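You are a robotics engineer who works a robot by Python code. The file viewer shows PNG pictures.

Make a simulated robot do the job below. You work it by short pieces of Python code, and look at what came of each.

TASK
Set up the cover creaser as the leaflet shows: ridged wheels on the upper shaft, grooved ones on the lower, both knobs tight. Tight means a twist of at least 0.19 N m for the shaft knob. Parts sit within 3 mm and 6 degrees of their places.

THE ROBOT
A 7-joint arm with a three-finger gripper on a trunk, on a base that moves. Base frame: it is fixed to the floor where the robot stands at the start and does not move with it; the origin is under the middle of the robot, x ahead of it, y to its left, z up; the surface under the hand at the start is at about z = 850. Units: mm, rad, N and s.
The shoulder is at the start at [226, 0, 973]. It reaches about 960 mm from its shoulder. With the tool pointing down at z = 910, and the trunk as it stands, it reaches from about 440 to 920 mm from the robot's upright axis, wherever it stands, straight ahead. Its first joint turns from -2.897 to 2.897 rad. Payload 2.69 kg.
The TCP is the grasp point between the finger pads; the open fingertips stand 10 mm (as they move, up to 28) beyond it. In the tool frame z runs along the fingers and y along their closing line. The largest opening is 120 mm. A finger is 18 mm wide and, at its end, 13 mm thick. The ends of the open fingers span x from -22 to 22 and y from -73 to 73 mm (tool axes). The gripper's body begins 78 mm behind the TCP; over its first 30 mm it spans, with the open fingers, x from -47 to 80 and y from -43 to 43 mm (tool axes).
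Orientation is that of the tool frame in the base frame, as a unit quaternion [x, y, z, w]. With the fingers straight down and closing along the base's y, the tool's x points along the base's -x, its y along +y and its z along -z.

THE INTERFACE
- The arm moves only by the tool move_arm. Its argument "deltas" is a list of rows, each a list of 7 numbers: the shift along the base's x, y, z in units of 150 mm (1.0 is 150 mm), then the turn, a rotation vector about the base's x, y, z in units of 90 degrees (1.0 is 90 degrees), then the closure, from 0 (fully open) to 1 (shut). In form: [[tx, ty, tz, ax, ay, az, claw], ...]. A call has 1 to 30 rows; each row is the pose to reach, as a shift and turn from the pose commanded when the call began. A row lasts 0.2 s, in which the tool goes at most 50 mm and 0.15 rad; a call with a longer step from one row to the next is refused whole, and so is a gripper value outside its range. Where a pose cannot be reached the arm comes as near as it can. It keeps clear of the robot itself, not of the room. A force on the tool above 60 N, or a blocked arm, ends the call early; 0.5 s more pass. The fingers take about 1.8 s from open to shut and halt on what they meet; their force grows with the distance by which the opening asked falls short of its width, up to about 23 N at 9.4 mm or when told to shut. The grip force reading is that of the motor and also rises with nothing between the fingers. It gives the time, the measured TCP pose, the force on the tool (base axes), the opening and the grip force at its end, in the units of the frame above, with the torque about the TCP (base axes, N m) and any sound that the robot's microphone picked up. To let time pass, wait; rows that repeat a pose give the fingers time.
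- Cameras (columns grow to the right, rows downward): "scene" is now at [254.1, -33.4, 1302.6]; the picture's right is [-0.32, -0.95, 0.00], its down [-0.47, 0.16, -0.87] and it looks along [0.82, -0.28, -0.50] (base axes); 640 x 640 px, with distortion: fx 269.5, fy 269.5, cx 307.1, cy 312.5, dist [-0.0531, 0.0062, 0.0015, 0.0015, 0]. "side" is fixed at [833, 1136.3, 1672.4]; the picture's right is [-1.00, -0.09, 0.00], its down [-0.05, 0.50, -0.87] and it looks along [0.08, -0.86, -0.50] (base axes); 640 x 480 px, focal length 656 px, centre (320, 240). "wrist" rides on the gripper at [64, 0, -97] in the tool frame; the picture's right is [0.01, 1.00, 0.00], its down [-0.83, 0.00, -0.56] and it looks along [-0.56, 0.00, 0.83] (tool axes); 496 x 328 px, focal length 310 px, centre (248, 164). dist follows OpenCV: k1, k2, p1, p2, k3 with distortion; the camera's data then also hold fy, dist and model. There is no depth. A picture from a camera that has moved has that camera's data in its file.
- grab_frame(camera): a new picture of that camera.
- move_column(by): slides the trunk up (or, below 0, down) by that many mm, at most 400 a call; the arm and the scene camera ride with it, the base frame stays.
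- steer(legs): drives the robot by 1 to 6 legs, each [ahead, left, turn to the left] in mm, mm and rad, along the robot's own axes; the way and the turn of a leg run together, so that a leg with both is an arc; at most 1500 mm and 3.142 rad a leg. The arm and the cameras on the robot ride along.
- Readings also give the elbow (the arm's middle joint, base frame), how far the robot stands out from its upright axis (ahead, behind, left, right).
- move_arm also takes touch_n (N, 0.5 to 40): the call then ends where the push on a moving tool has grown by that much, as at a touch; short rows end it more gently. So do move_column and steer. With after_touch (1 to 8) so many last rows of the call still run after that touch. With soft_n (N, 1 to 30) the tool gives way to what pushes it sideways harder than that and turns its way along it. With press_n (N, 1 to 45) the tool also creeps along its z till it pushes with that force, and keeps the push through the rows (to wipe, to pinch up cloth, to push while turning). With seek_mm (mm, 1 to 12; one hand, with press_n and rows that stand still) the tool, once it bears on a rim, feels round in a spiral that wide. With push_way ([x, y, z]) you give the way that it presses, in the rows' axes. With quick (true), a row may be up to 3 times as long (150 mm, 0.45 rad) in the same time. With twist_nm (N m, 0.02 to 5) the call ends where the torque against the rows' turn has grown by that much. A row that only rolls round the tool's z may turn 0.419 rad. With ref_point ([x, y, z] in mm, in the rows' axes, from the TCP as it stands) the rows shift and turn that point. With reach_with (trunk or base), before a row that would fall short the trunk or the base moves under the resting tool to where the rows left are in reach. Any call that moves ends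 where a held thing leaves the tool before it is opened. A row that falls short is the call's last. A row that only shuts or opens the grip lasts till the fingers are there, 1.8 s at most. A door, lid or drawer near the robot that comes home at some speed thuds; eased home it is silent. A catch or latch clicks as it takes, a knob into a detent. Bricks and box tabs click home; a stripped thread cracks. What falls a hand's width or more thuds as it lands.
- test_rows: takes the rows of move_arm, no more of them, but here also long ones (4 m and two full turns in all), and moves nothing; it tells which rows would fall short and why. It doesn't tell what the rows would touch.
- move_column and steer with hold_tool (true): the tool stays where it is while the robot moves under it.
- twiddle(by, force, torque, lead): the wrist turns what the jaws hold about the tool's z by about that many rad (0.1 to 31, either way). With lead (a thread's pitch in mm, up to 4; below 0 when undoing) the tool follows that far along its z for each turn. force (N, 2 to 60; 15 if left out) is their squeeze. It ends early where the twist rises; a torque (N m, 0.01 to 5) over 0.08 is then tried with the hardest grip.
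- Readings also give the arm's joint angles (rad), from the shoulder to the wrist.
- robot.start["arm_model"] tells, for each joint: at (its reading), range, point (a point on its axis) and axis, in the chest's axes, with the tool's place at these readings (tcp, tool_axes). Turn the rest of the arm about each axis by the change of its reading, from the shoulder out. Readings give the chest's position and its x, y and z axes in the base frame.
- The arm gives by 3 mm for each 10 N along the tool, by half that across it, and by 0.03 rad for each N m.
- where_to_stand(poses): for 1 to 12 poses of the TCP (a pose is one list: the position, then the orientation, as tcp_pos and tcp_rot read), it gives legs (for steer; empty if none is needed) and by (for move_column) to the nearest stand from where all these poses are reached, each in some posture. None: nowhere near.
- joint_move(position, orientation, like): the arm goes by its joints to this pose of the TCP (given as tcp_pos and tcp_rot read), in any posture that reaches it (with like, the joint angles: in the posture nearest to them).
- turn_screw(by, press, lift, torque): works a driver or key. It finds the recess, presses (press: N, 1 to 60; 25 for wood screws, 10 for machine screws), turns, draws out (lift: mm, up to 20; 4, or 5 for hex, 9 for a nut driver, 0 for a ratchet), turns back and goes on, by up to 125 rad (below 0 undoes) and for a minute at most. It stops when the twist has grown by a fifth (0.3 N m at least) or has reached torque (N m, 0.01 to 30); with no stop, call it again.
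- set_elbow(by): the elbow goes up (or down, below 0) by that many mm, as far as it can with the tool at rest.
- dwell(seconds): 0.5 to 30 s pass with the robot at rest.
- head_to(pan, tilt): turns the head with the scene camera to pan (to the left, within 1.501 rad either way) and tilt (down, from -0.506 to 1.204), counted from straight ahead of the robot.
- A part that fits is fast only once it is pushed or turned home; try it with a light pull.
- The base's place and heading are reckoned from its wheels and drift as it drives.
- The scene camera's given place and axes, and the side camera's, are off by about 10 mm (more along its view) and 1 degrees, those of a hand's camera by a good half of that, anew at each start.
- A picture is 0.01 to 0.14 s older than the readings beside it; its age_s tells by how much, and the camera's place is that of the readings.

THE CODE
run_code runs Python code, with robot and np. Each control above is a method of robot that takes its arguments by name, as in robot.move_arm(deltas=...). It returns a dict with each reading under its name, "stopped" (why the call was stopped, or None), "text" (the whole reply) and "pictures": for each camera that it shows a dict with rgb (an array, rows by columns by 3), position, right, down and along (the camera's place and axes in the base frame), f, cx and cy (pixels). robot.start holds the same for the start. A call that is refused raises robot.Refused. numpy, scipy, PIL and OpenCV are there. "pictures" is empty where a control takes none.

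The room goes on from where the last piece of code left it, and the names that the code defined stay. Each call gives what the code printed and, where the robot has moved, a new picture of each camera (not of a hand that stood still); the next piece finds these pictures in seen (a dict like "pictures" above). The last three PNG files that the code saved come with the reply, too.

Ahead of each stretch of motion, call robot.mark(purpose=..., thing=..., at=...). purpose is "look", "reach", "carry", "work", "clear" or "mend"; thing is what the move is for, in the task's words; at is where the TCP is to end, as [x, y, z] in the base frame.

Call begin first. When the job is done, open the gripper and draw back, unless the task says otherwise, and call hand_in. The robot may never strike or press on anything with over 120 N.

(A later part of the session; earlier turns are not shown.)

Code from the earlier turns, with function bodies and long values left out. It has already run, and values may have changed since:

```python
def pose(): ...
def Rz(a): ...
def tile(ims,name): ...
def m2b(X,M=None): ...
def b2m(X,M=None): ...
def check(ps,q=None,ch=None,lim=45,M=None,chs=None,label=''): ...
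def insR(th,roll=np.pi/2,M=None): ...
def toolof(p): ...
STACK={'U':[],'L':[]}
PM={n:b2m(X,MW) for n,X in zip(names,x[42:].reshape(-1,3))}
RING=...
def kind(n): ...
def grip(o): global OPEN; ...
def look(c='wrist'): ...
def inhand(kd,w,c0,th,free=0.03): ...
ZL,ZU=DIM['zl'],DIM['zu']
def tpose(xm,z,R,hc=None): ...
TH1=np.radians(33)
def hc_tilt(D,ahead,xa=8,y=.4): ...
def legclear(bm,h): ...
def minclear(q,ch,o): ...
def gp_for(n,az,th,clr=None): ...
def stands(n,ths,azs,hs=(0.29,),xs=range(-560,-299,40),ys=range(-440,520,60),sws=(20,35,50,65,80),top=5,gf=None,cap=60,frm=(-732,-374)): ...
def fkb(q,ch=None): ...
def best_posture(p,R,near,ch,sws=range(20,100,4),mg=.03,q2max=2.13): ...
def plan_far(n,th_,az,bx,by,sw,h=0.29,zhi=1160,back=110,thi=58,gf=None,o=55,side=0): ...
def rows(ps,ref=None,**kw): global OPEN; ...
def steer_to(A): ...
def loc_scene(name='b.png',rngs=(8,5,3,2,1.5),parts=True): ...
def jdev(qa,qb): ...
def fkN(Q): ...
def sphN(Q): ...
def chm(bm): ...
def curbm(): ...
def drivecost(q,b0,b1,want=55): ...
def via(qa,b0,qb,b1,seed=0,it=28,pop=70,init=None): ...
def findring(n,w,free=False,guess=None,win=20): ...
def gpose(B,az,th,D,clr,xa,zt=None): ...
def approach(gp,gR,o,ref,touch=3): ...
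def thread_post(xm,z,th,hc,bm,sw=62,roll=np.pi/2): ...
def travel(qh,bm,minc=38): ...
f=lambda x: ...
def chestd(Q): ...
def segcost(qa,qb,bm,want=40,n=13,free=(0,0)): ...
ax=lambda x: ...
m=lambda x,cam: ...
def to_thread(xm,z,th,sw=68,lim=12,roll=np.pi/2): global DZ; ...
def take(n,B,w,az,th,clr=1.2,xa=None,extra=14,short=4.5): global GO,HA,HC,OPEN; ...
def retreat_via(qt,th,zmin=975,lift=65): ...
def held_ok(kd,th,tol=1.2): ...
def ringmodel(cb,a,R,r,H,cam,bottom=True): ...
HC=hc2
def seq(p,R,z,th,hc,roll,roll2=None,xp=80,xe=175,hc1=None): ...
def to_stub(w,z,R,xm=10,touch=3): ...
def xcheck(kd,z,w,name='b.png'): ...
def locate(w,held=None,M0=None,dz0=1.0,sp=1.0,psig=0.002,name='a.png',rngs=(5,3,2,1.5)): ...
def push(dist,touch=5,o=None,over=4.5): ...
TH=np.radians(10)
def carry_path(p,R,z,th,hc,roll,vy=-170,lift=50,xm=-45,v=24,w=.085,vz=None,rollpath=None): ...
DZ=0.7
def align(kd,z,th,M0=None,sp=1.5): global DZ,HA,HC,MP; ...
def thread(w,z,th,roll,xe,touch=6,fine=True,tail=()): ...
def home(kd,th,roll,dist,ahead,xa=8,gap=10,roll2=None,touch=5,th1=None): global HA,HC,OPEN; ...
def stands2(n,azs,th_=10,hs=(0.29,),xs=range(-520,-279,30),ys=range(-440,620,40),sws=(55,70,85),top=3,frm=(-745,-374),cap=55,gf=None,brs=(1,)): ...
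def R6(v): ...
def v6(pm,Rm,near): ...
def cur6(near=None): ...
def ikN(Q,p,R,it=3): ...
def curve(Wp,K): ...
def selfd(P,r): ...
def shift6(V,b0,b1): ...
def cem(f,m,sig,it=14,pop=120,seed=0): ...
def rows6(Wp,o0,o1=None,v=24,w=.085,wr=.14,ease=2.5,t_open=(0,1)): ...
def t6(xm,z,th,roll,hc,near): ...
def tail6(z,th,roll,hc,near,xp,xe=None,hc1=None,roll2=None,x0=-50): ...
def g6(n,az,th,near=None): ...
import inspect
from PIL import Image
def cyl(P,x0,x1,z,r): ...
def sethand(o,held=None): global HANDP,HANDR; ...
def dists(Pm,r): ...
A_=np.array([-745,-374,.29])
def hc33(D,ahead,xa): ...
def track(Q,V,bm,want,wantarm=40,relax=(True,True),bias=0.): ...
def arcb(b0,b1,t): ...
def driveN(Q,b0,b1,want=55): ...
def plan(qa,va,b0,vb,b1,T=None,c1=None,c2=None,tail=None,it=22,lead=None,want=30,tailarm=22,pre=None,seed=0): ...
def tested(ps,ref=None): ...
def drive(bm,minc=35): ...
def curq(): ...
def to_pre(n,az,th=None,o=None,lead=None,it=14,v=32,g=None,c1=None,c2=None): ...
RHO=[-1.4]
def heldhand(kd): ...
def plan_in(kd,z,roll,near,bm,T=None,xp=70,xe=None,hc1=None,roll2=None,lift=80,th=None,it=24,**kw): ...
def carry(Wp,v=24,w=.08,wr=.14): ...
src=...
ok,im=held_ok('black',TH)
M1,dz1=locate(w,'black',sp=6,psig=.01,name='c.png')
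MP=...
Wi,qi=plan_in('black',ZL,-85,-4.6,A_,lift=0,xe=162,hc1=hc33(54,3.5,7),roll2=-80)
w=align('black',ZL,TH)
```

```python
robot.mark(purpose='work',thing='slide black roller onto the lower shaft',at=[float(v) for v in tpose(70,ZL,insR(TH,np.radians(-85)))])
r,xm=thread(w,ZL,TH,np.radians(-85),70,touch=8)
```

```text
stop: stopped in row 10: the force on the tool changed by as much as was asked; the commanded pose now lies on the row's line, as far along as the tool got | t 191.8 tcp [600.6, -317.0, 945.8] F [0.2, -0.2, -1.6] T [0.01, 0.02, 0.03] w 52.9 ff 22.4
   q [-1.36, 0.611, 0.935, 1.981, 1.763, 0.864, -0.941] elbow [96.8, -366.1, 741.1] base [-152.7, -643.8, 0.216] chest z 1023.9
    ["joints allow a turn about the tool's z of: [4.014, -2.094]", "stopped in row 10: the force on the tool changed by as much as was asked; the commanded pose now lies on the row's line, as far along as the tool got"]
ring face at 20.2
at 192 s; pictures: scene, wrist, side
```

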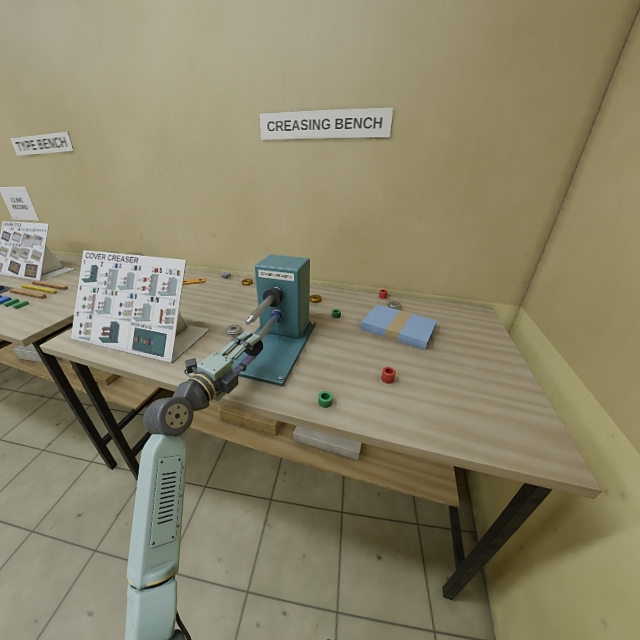

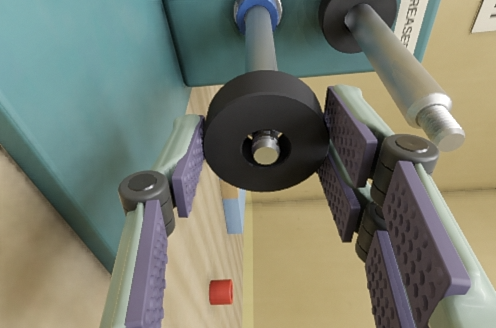

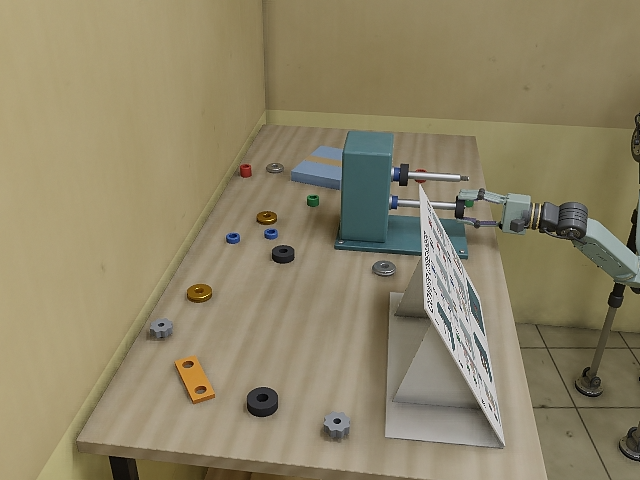

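```python
w=look();hc_,ha_,im=inhand('black',w,HC,TH,free=.02);tile([im],'c.png');M1,dz1=locate(w,'black',sp=3);tp,tR=toolof(w);print('ring',b2m(tp+tR@hc_,M1)-[0,0,ZL+dz1],'axis',Rz(-M1[2])@tR@ha_,'old',b2m(tp+tR@HC)-[0,0,ZL+DZ])
```

```text
fit n 59 med|r| 0.12 inl 0.88
in hand [ 1.294  0.312 32.857] d [-0.22  -0.02  -0.076] tilt [ 0.614 -2.497]
  fit n 54 med|r| 0.21 inl 0.89
machine [ 611.274 -323.153   -0.066    0.659] change [-1.393  0.184 -0.   ]
ring [21.093 -0.42  -0.352] axis [-0.999  0.046  0.018] old [19.805 -0.13  -0.368]
at 192 s; pictures: c.png, a.png
```

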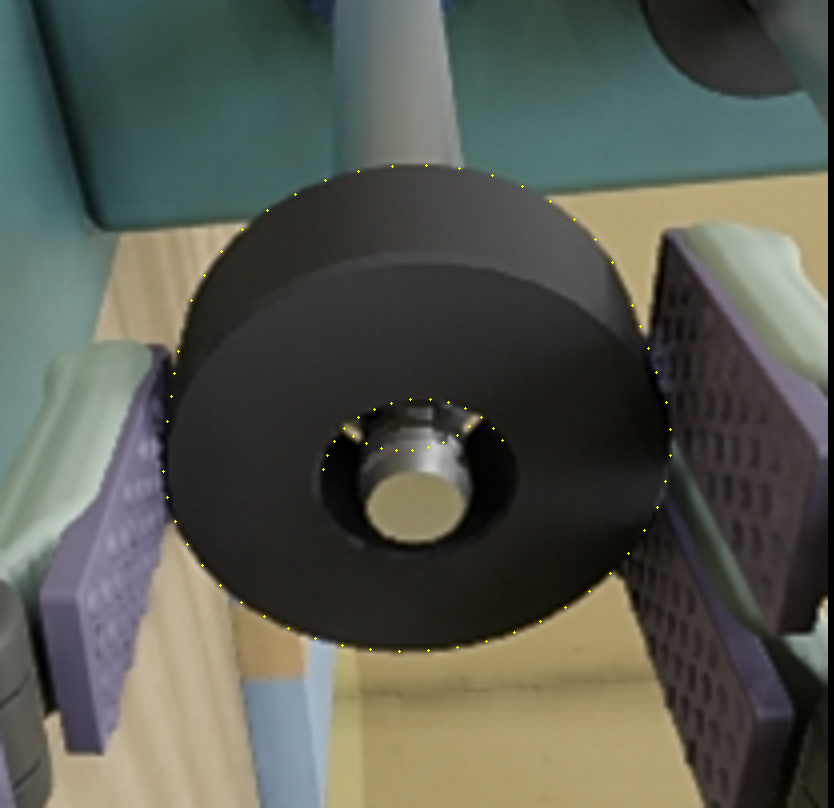

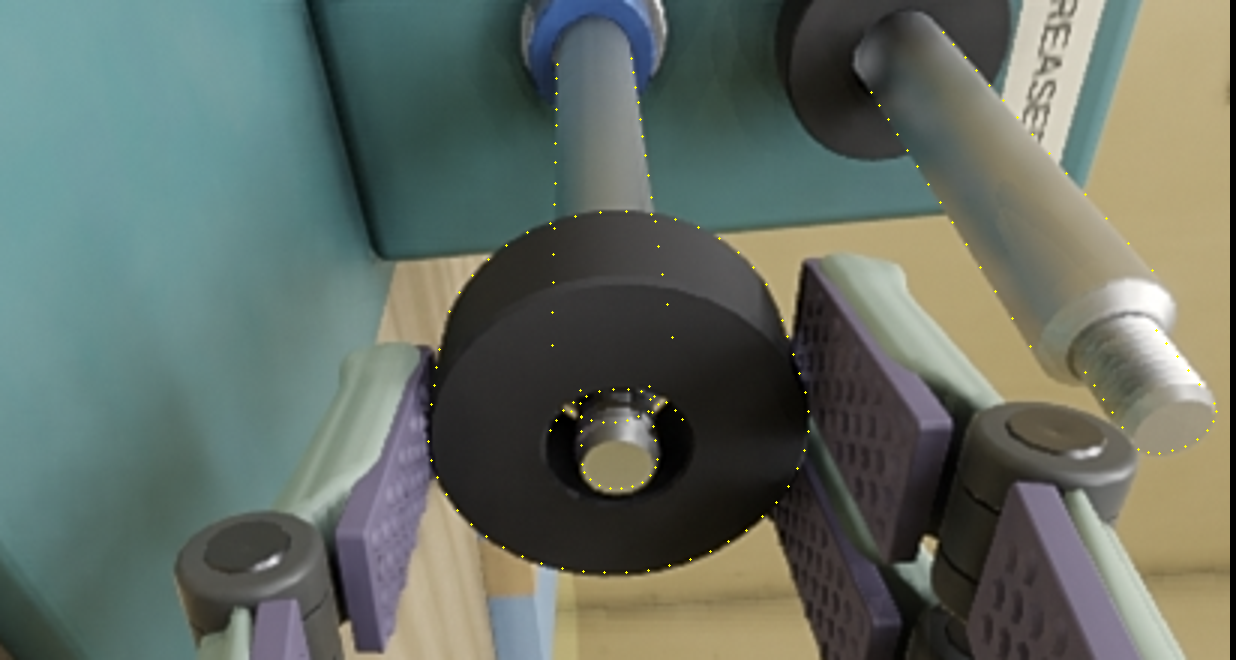

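```python
thb=np.radians(8.2);HC,HA=hc_,ha_;ref=toolof(w);Rn=insR(thb,np.radians(-85));F0=ref[0]+ref[1]@HC;a=Rz(MP[2])@[1,0,0];F1=F0+Rz(MP[2])@[0,-.8,-.3]
ps=[(F1+a*d-Rn@HC,Rn,0) for d in(0,1.5,3,5,7.5,11,18,28,38,46,49)]
r=rows(ps,ref,touch_n=10);tp,tR=pose();print(b2m(tp+tR@HC,M1)-[0,0,ZL+dz1])
```

```text
stop: None | t 195.0 tcp [648.2, -323.4, 943.8] F [-0.7, 0.6, -1.2] T [-0.03, 0.02, -0.03] w 52.9 ff 22.5
   q [-1.236, 0.658, 0.927, 1.895, 1.857, 0.756, -1.0] elbow [121.9, -357.6, 753.5] base [-152.8, -643.8, 0.216] chest z 1023.9
    ["joints allow a turn about the tool's z of: [5.585, -2.094]"]
[69.56 -1.26 -0.99]
at 195 s; pictures: scene, wrist, side
```

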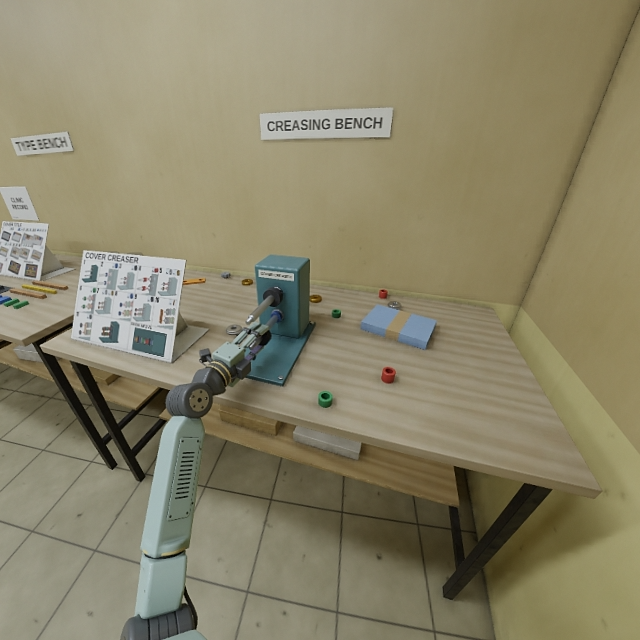

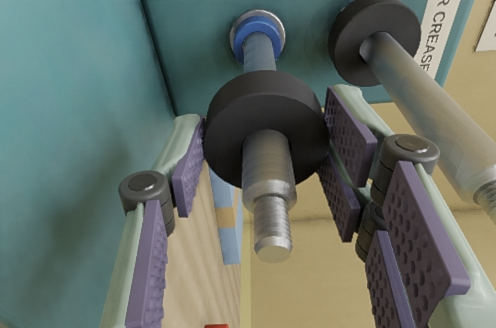

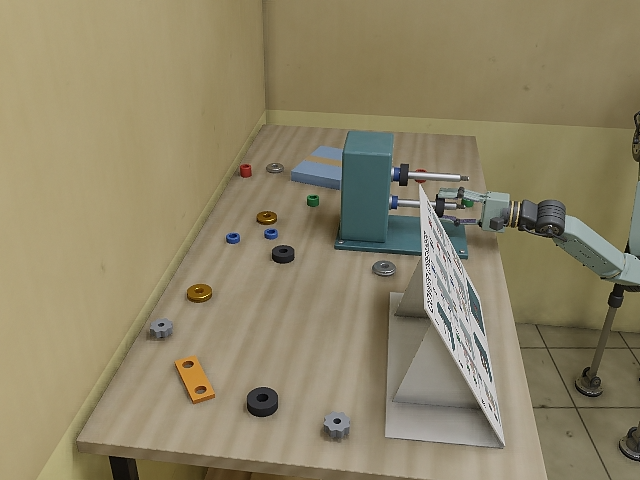

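```python
robot.mark(purpose='work',thing='slide black roller home on the lower shaft',at=[float(v) for v in tpose(162,ZL,insR(TH1,np.radians(-82)),hc33(54,3.5,7))])
r=home('black',thb,np.radians(-85),162-69.6,3.5,xa=7,gap=8,roll2=np.radians(-82),touch=12)
```

```text
n 13 err 0.1 q [-0.89  1.02  0.78  1.19  1.2   1.04 -0.37] margin [1.63 1.14 1.64 0.67 1.01 0.9  2.01] maxstep 0.17 elbow [ 235. -316.  857.] {('shaftU', 'knuckle'): (11, 5), ('shaftL', 'knuckle'): (17, 7), ('shaftL', 'box'): (6, 12)}
stop: None | t 198.0 tcp [651.1, -318.2, 947.2] F [-0.1, -0.5, -0.4] T [0.02, -0.01, 0.0] w 54.1 ff 22.3
   q [-1.115, 0.878, 0.815, 1.508, 1.258, 1.112, -0.506] elbow [159.6, -313.5, 811.9] base [-152.8, -643.8, 0.218] chest z 1023.9
    ["joints allow a turn about the tool's z of: [3.491, -3.84]"]
stop: None | t 203.1 tcp [744.2, -324.9, 946.3] F [-5.6, -0.7, 0.9] T [0.01, 0.13, -0.01] w 54.1 ff 22.6
   q [-0.88, 1.021, 0.775, 1.183, 1.206, 1.047, -0.375] elbow [236.5, -314.7, 855.8] base [-152.9, -643.8, 0.218] chest z 1023.9
    ["joints allow a turn about the tool's z of: [3.316, -3.665]"]
slid 93.3 of 92.4
at 203 s; pictures: scene, wrist, side
```

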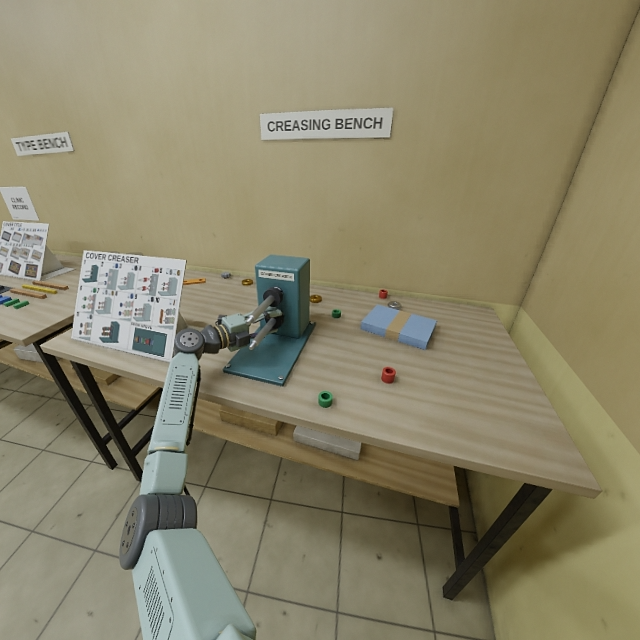

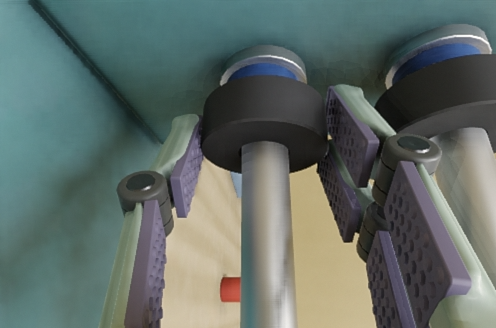

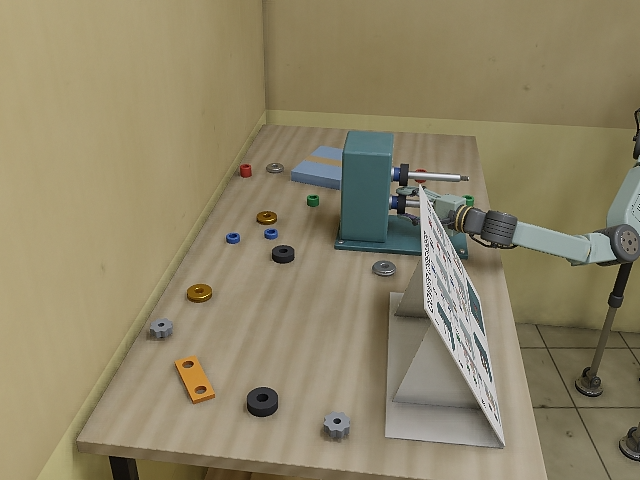

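```python
STACK['L']=[(14,17),(20,27)];RHO[0]=-4.4
def gp_for(n,az,th,clr=None):
    kd=kind(n);D=2*RING[kd][0];big=th>.3
    return gpose(m2b(PM[n]),az+MP[2],th,D,(1.2 if big else 1.5) if clr is None else clr,7*th/np.radians(33) if big else 1.)
def exit6(d=95):
    va=cur6(RHO[0]);ex=va.copy();ex[:3]-=d*R6(va)[0][:,2];return va,ex
va,ex=exit6(130);print(va,ex);OUT={}
for az in (30,60,90):
    print('== az',az);sethand(58);g,pre=g6('red2',az,TH1)
    Wo,qs=plan(curq(),va,curbm(),pre,curbm(),lead=ex,c1=np.array([-110,20,1000,.1,-1,-3.2]),c2=np.array([-50,-250,1000,.2,-.6,-2]),tail=np.array([pre+(g-pre)*u for u in(.5,1)]),it=22);OUT[az]=(Wo,qs)
```

```text
[131.35   7.07 946.3   -0.81  -1.26  -4.02] [ 22.24  77.01 956.53  -0.81  -1.26  -4.02]
== az 30
plan cost 5.49
   {'arm': 59.86, 'hand': 7.63, 'short': 0.72, 'mg': 0.33, 'self': 67.22, 'len': 625.53, 'step': 0.35}
   {'arm': 181.81, 'hand': 3.64, 'short': 0.0, 'mg': 0.37, 'self': 79.66, 'len': 58.0, 'step': 0.04}
   q [-0.38  1.8   1.49  1.79  1.91  1.64  1.51] [-0.37  1.73  1.58  1.73  1.99  1.56  1.54]
   ctrl [[22, 77, 957, -0.8, -1.3, -4.0], [-63, 38, 952, -0.8, -1.0, -3.7], [-41, -127, 951, -0.5, -0.6, -2.6], [61, -371, 935, 0.3, -0.5, -0.5]]
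== az 60
plan cost 4.86
   {'arm': 59.87, 'hand': 7.65, 'short': 0.65, 'mg': 0.15, 'self': 68.08, 'len': 647.14, 'step': 0.31}
   {'arm': 182.43, 'hand': 3.64, 'short': 0.0, 'mg': 0.19, 'self': 83.5, 'len': 58.0, 'step': 0.04}
   q [-0.13  1.82  1.59  1.47  1.83  1.86  1.12] [-0.17  1.76  1.65  1.47  1.89  1.78  1.13]
   ctrl [[22, 77, 957, -0.8, -1.3, -4.0], [-63, 41, 949, -0.9, -1.0, -3.7], [-38, -148, 945, -0.4, -0.5, -2.5], [76, -386, 935, 0.5, -0.3, -1.0]]
== az 90
plan cost 5.59
   {'arm': 60.95, 'hand': 7.59, 'short': 1.19, 'mg': 0.09, 'self': 23.16, 'len': 698.11, 'step': 0.48}
   {'arm': 183.98, 'hand': 3.64, 'short': 0.0, 'mg': 0.13, 'self': 77.59, 'len': 58.0, 'step': 0.06}
   q [0.13 1.89 1.86 0.98 1.57 1.92 0.86] [0.05 1.84 1.88 1.08 1.6  1.84 0.82]
   ctrl [[22, 77, 957, -0.8, -1.3, -4.0], [-73, 65, 976, 0.4, -1.0, -4.0], [-62, -118, 996, 0.3, -0.9, -1.6], [96, -391, 935, 0.6, 0.0, -1.6]]
at 203 s; pictures: none, as the robot has not moved
```

```python
Wo=OUT[60][0];ps=[(*pose(),61)]+rows6(Wo[0],61,50,v=44,w=.14,wr=.147,ease=2,t_open=(.4,.9));print(len(ps))
def runlong(ps,**kw):
    """rows beyond 30 go in two calls"""
    if len(ps)<=30: tested(ps);return rows(ps,**kw)
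    k=len(ps)//2;tested(ps[:k]);r=rows(ps[:k],**kw);assert not r['stopped'];return runlong(ps[k:],**kw)
robot.mark(purpose='reach',thing='red spacer',at=[float(v) for v in ps[-1][0]])
if len(ps)>30: grip(61);ps=ps[1:]
r=runlong(ps);RHO[0]=Wo[0][-1][5];w=look();B,im=findring('red2',w,free=True);tile([im],'a.png')
s=look('side');Image.fromarray(np.clip(s['rgb'][150:240,370:490],0,255).astype(np.uint8)).resize((960,720),Image.LANCZOS).save('b.png')
```

```text
31
stop: None | t 204.3 tcp [744.3, -325.3, 946.2] F [0.0, -0.2, 0.8] T [0.01, -0.02, 0.04] w 61.1 ff 0.0
   q [-0.881, 1.021, 0.777, 1.185, 1.206, 1.047, -0.375] elbow [237.1, -314.4, 859.3] base [-152.8, -643.8, 0.218] chest z 1023.9
    ['mean force: [-0.62, -0.05, -0.46]', "joints allow a turn about the tool's z of: [3.316, -3.665]"]
stop: None | t 210.8 tcp [665.4, -713.3, 935.7] F [0.3, -0.1, -0.2] T [0.02, -0.02, 0.01] w 50.6 ff 0.1
   q [-0.115, 1.871, 1.62, 1.45, 1.77, 1.838, 1.114] elbow [406.2, -510.7, 1128.6] base [-152.8, -643.8, 0.218] chest z 1023.1
    ["joints allow a turn about the tool's z of: [1.92, -4.189]"]
  fit n 68 med|r| 0.10 inl 1.00
red2 at [ 684.5  -675.24   16.72    9.76   28.75  849.9 ] shift [-1.24  3.93]
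at 211 s; pictures: scene, wrist, side, a.png, b.png
```

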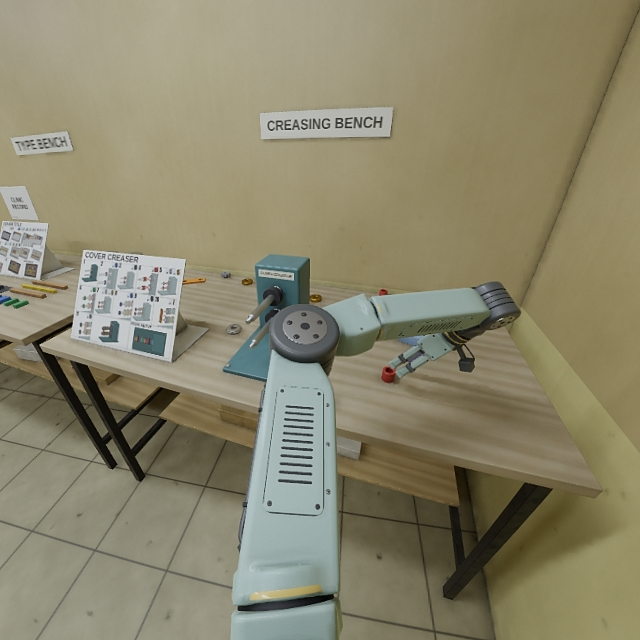

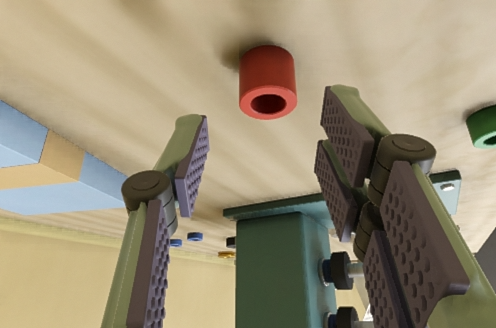

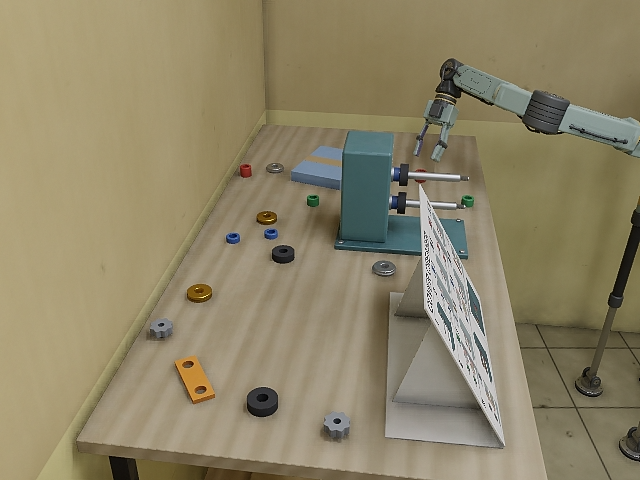

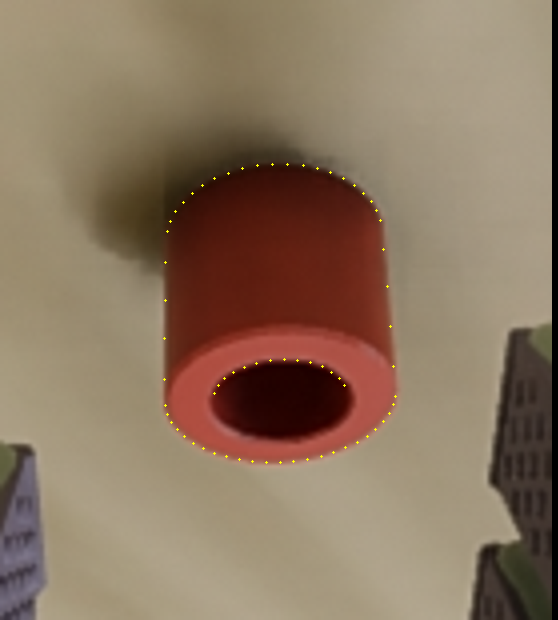

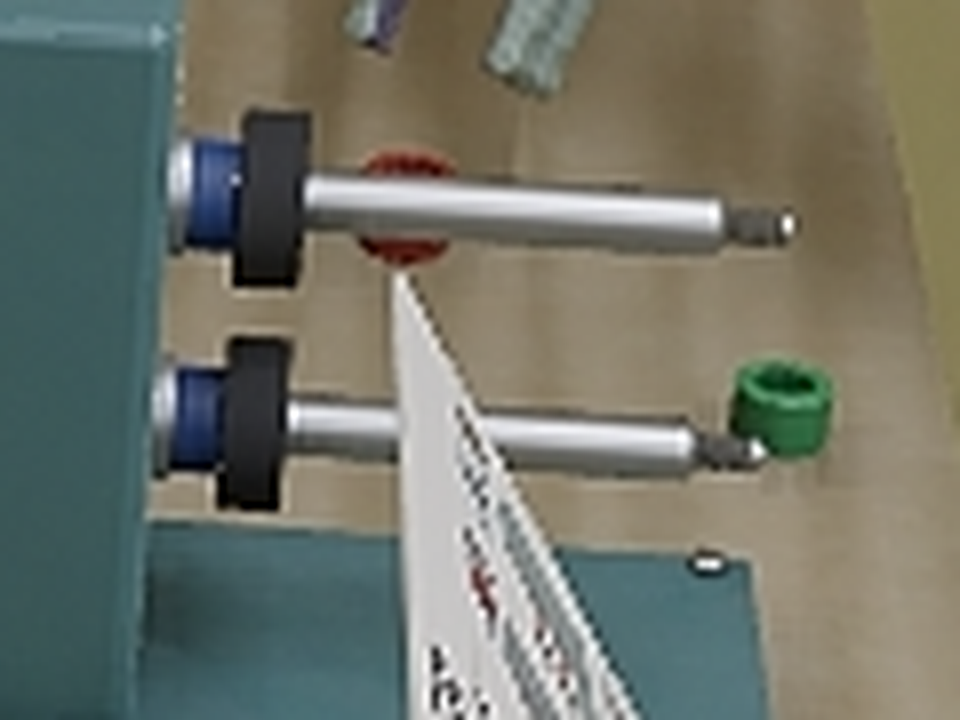

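```python
RING['red']=(16.9,9.9,28.9);B,im=findring('red2',w)
B[2]=max(B[2],849.5)
w,im=take('red2',B,w,np.radians(60)+MP[2],TH1,clr=1.5,xa=7,extra=16,short=None);tile([im],'a.png')
```

```text
fit n 68 med|r| 0.11 inl 1.00
red2 at [ 684.92 -674.49   16.88    9.8    28.79  849.22] shift [-0.82  4.68]
stop: None | t 213.2 tcp [679.3, -682.7, 884.7] F [0.1, 0.7, 0.5] T [-0.02, -0.02, 0.01] w 33.0 ff 22.5
   q [-0.171, 1.815, 1.682, 1.489, 1.836, 1.752, 1.114] elbow [402.0, -491.1, 1105.9] base [-152.8, -643.8, 0.218] chest z 1023.1
    ["joints allow a turn about the tool's z of: [1.92, -4.189]"]
  fit n 53 med|r| 0.24 inl 0.98
in hand [12.632 -0.098 34.818] d [ 0.366 -0.098 -1.291] tilt [0.047 0.524]
at 213 s; pictures: scene, wrist, side, a.png
```

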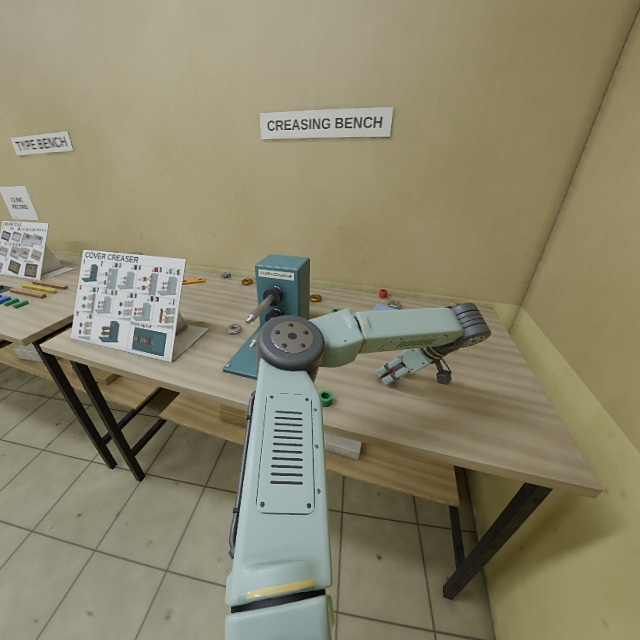

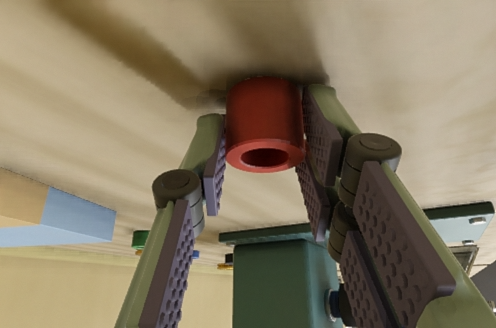

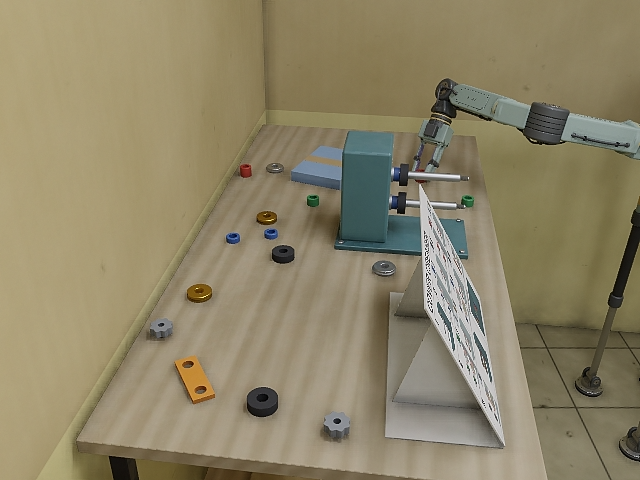

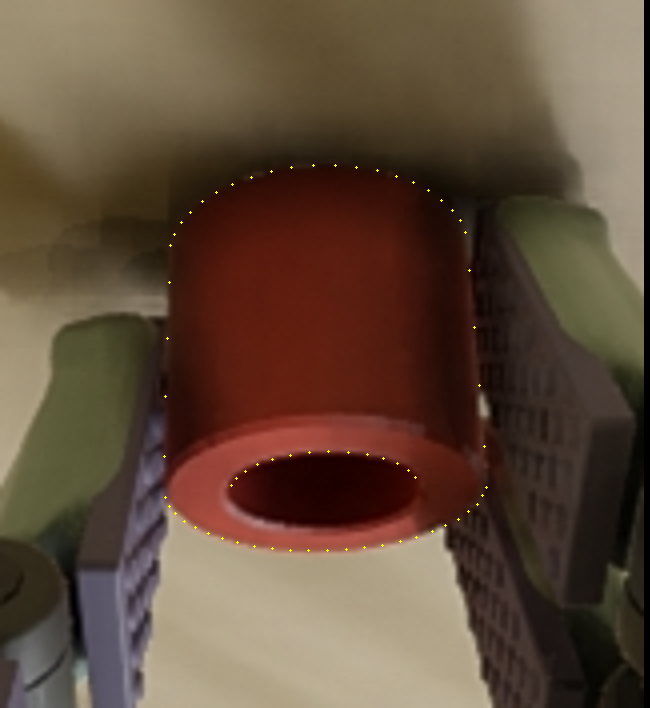

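```python
OUT={}
for z,roll,near in((ZL,-85,-4.2),(ZU,60,-2.4),(ZU,45,-2.6)):
    print('==',z,roll);OUT[(z,roll)]=plan_in('red',z,roll,near,None,xp=142,th=TH1,lift=70)
```

```text
== 944.2920573398752 -85
plan cost 4.19
   {'arm': 141.16, 'hand': 12.94, 'short': 0.0, 'mg': 0.25, 'self': 39.82, 'len': 445.75, 'step': 0.14}
   {'arm': 48.81, 'hand': -30.52, 'short': 0.0, 'mg': 0.68, 'self': 54.33, 'len': 192.0, 'step': 0.17}
   q [-1.46  0.77  0.94  1.76  1.15  1.2  -0.56] [-0.97  1.01  0.87  1.23  1.1   1.02 -0.37]
   ctrl [[90, -354, 955, 0.5, -0.3, -1.0], [52, -263, 953, 0.1, -0.4, -1.8], [-7, -134, 951, -0.4, -0.8, -2.9], [-86, 8, 945, -0.8, -1.3, -4.1]]
== 1019.4101643657165 60
plan cost 2.95
   {'arm': 194.12, 'hand': 13.05, 'short': 0.0, 'mg': 0.13, 'self': 29.78, 'len': 441.82, 'step': 0.1}
   {'arm': 114.56, 'hand': -30.52, 'short': 0.0, 'mg': 0.12, 'self': 52.15, 'len': 192.0, 'step': 0.15}
   q [-1.55  1.42  1.32  2.43  2.63  1.22 -0.03] [-1.05  1.48  1.36  1.88  2.74  1.16 -0.06]
   ctrl [[90, -354, 955, 0.5, -0.3, -1.0], [49, -267, 970, 0.5, -0.5, -1.5], [-11, -145, 994, 0.5, -0.8, -2.0], [-86, -7, 1024, 0.6, -1.1, -2.5]]
== 1019.4101643657165 45
plan cost 2.95
   {'arm': 194.16, 'hand': 13.06, 'short': 0.0, 'mg': 0.19, 'self': 33.69, 'len': 443.33, 'step': 0.09}
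   {'arm': 114.46, 'hand': -30.52, 'short': 0.0, 'mg': 0.31, 'self': 54.71, 'len': 192.0, 'step': 0.15}
   q [-1.52  1.35  1.19  2.37  2.39  1.25 -0.05] [-1.04  1.44  1.25  1.83  2.54  1.16 -0.08]
   ctrl [[90, -354, 955, 0.5, -0.3, -1.0], [48, -265, 971, 0.4, -0.5, -1.5], [-12, -143, 996, 0.4, -0.8, -2.1], [-86, -6, 1025, 0.5, -1.1, -2.7]]
at 213 s; pictures: none, as the robot has not moved
```

```python
Wi=OUT[(ZU,60)][0];robot.mark(purpose='carry',thing='red spacer to the upper shaft',at=[float(v) for v in m2b(Wi[0][-1][:3])])
carry(Wi[0]);w=align('red',ZU,TH1)
```

```text
rows 22
stop: None | t 218.0 tcp [526.0, -325.9, 1023.4] F [0.2, 0.1, 0.0] T [0.04, -0.01, 0.0] w 33.0 ff 22.2
   q [-1.532, 1.4, 1.274, 2.449, 2.611, 1.271, -0.012] elbow [36.2, -233.1, 970.7] base [-152.8, -643.8, 0.218] chest z 1022.8
    ["joints allow a turn about the tool's z of: [1.396, -3.84]"]
  fit n 54 med|r| 0.10 inl 1.00
in hand [12.35  -0.254 35.252] d [-0.282 -0.156  0.433] tilt [0.366 0.252]
  fit n 49 med|r| 0.22 inl 0.82
machine [ 610.932 -322.228   -0.066    0.313] change [-1.734  1.109  0.   ]
ring face [-48.536  -0.205   1.311]
at 218 s; pictures: scene, wrist, side, a.png, b.png
```

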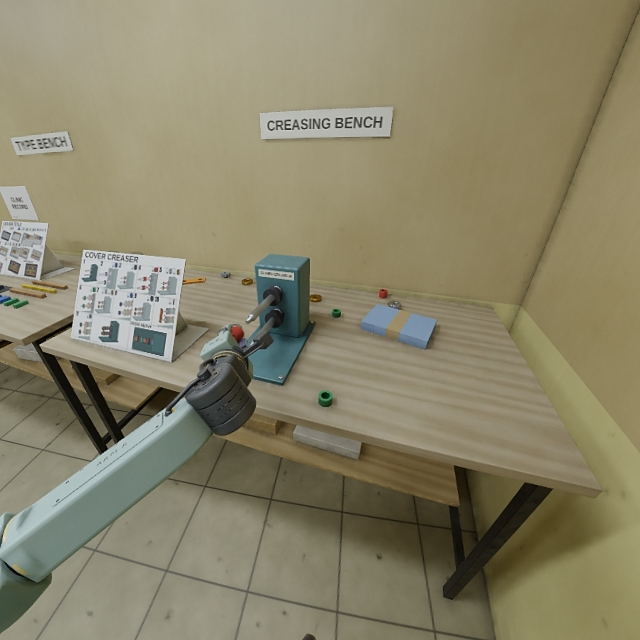

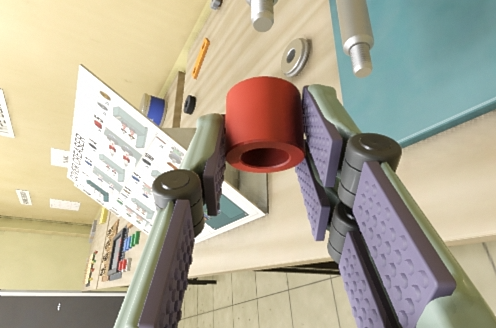

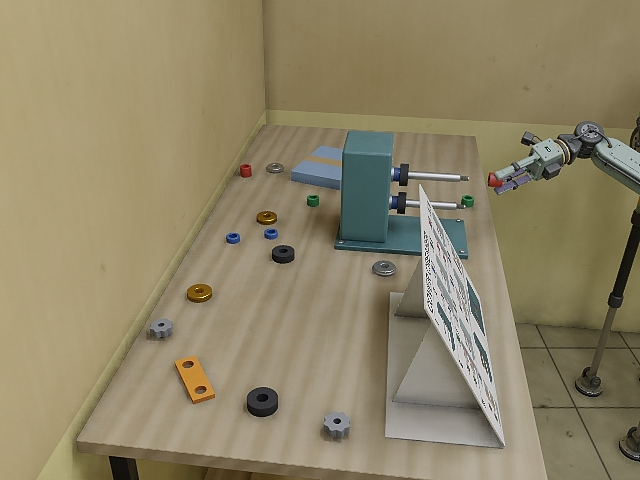

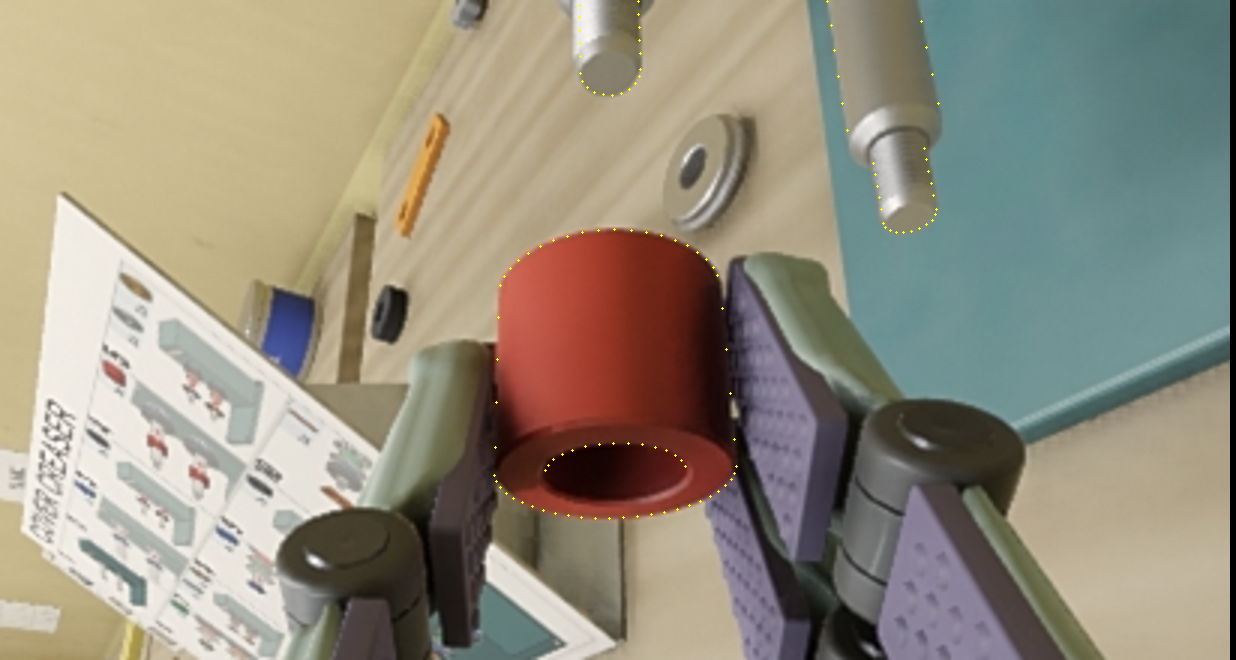

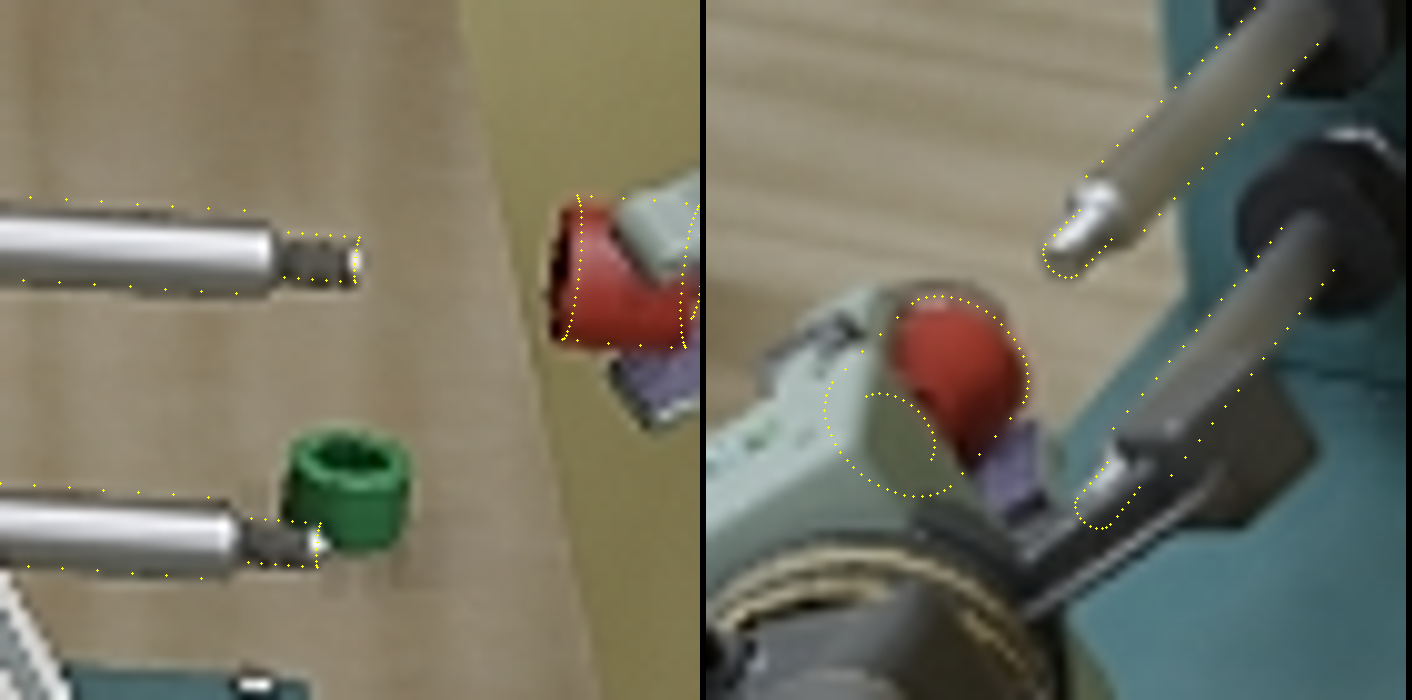

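```python
rl=np.radians(60);Rn=insR(TH1,rl);check([(tpose(x,ZU,Rn),Rn,34) for x in np.linspace(-40,143,10)],lim=20)
robot.mark(purpose='work',thing='slide red spacer home on the upper shaft',at=[float(v) for v in tpose(142,ZU,Rn)])
r,xm=thread(w,ZU,TH1,rl,140,touch=10,tail=(141.5,143,144.5,146))
```

```text
n 10 err 0.0 q [-1.04  1.47  1.33  1.9   2.74  1.19 -0.04] margin [1.35 0.69 1.24 0.14 0.13 0.74 2.96] maxstep 0.07 elbow [ 211. -258.  996.] {('shaftU', 'knuckle'): (9, 8), ('shaftU', 'box'): (7, 9)}
stop: stopped in row 25: the force on the tool changed by as much as was asked; the commanded pose now lies on the row's line, as far along as the tool got | t 227.8 tcp [716.8, -337.2, 1023.9] F [-1.3, 1.0, 0.2] T [0.01, -0.01, 0.05] w 33.0 ff 22.9
   q [-1.044, 1.464, 1.323, 1.906, 2.73, 1.194, -0.028] elbow [211.1, -257.9, 994.8] base [-152.7, -643.8, 0.216] chest z 1024.0
    ["joints allow a turn about the tool's z of: [3.665, -3.316]", "stopped in row 25: the force on the tool changed by as much as was asked; the commanded pose now lies on the row's line, as far along as the tool got"]
ring face at 142.9
at 228 s; pictures: scene, wrist, side
```

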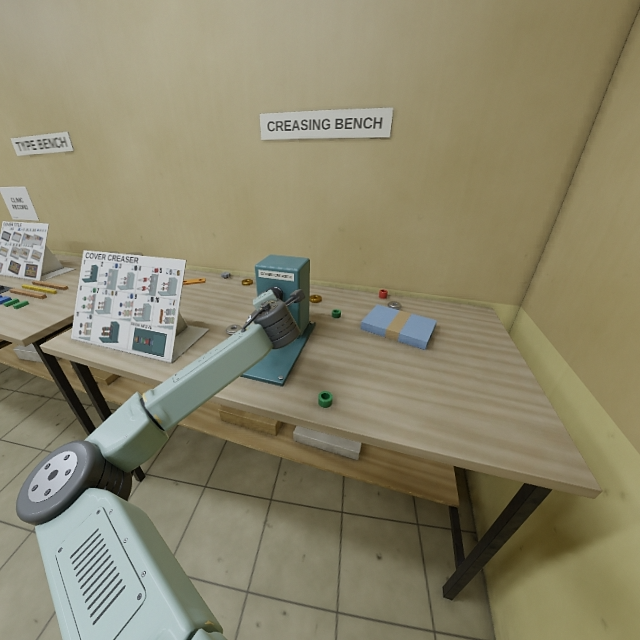

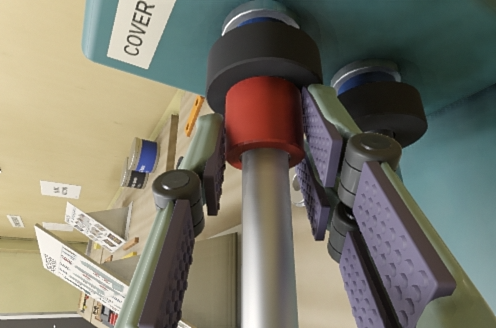

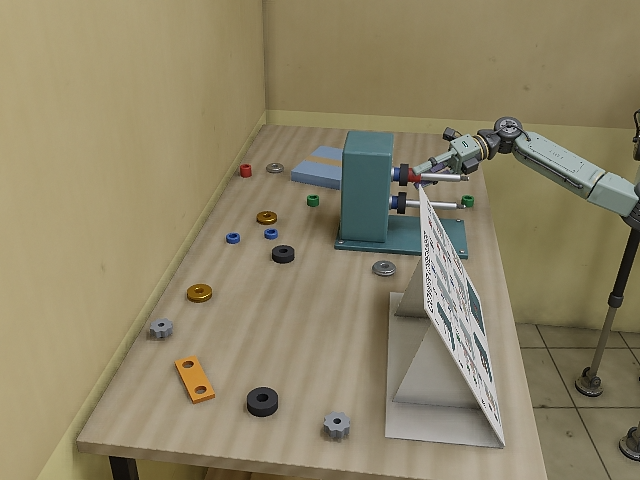

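```python
STACK['U'].append((30,17));sethand(50)
stands2('redF',[0],33,hs=(0.29,0.1),xs=range(-520,-279,30),ys=range(-500,-299,40),sws=(70,85,100),top=6)
```

```text
redF az,h,bx,by,sw (0, 0.29, -400, -420, 100) arm 62 hand 3 [-0.27  1.56  1.38  0.98  1.92  1.2   2.7 ]
redF az,h,bx,by,sw (0, 0.1, -400, -420, 100) arm 79 hand 3 [-0.54  1.56  1.38  1.    1.89  1.19  2.76]
redF az,h,bx,by,sw (0, 0.29, -400, -460, 100) arm 87 hand 3 [-0.31  1.56  1.38  0.95  1.89  1.18  2.78]
redF az,h,bx,by,sw (0, 0.1, -400, -460, 100) arm 100 hand 3 [-0.57  1.56  1.38  0.96  1.85  1.17  2.85]
redF az,h,bx,by,sw (0, 0.29, -400, -500, 100) arm 101 hand 3 [-0.35  1.57  1.38  0.9   1.84  1.16  2.87]
redF az,h,bx,by,sw (0, 0.1, -400, -380, 100) arm 54 hand 3 [-0.49  1.55  1.38  1.04  1.93  1.2   2.68]
at 228 s; pictures: none, as the robot has not moved
```

```python
def go_out(n,az,th,bm,T,o_rel,o,exd=95,it=24,g=None,what=None,run=True,**kw):
    sethand(max(o,o_rel));va,ex=exit6(exd);g,pre=g6(n,az,th) if g is None else g
    Wo,qs=plan(curq(),va,curbm(),pre,bm,T=np.array(T,float),lead=ex,tail=np.array([pre+(g-pre)*u for u in(.5,1)]),it=it,**kw)
    if run: run_out(Wo,o_rel,o,bm,n,g,what)
    return Wo,g
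def run_out(Wo,o_rel,o,bm,n,g,what):
    ps=[(*pose(),o_rel)]+rows6(Wo[0],o_rel,o,v=34,w=.12,wr=.145,ease=2,t_open=(.5,1))
    robot.mark(purpose='clear',thing=what,at=[float(v) for v in ps[-1][0]]);r=runlong(ps);assert not r['stopped'];RHO[0]=Wo[0][-1][5]
    robot.mark(purpose='reach',thing=NAMES[kind(n)] if n[:4] not in('knob','plat') else n,at=[float(v) for v in m2b(g[:3])]);ride(bm)
def ride(bm):
    global MP
    RHO[0]-=bm[2]-curbm()[2];drive(bm);MP=loc_scene();print('stand',curbm())
NAMES={'blue':'blue spacer','black':'black roller','red':'red spacer','green':'green spacer','steel':'ridged wheel','brass':'grooved wheel'}
bR=np.array([-400,-440,.29]);Wo,g=go_out('redF',0,TH1,bR,[80,-130,1030,.2,-.7,-1.2],44,50,what='upper red spacer',run=False)
```

```text
plan cost 2.43
   {'arm': 133.6, 'hand': 8.33, 'short': 0.65, 'mg': 0.13, 'self': 46.82, 'len': 215.53, 'step': 0.17}
   {'drive': 58.06}
   {'arm': 50.56, 'hand': 41.39, 'short': 0.0, 'mg': 0.27, 'self': 50.91, 'len': 148.21, 'step': 0.1}
   {'arm': 61.94, 'hand': 2.97, 'short': 0.0, 'mg': 0.29, 'self': 84.59, 'len': 58.0, 'step': 0.09}
   q [-0.77  1.86  1.49  1.7   2.03  1.25  1.11] [-0.4   1.76  1.57  1.14  1.67  1.14  2.64] [-0.3   1.68  1.61  0.97  1.69  1.07  2.71]
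   ctrl [[27, -53, 1050, 0.6, -1.1, -2.5], [83, -103, 1037, 0.5, -0.9, -2.0], [135, -157, 1003, 0.3, -0.8, -1.3]]
   ctrl [[523, -264, 970, 0.2, -0.7, -0.7], [574, -305, 935, -0.0, -0.6, 0.0]]
at 228 s; pictures: none, as the robot has not moved
```

```python
run_out(Wo,44,50,bR,'redF',g,'upper red spacer')
```

```text
stop: None | t 231.7 tcp [734.7, -487.2, 1002.6] F [-0.7, -1.1, -0.5] T [-0.06, 0.03, -0.02] w 49.1 ff 0.1
   q [-0.764, 1.862, 1.464, 1.714, 2.018, 1.276, 1.11] elbow [287.1, -323.3, 1132.0] base [-152.8, -643.8, 0.218] chest z 1024.0
    ["joints allow a turn about the tool's z of: [1.92, -4.712]"]
drive clearance 60
stop: None | t 234.2 tcp [1065.0, -575.9, 1002.0] F [-0.4, -0.6, -0.3] T [0.0, 0.01, 0.02] w 49.1 ff 0.2
   q [-0.764, 1.862, 1.464, 1.714, 2.018, 1.276, 1.108] elbow [618.2, -413.2, 1129.8] base [178.9, -728.3, 0.221] chest z 1023.9
  fit n 17 med|r| 0.06 inl 1.00
scene: machine [ 609.027 -320.791   -0.063] change [-1.905  1.437  0.003]
stand [-403.67  -433.732    0.284]
at 234 s; pictures: scene, wrist, side, b.png
```

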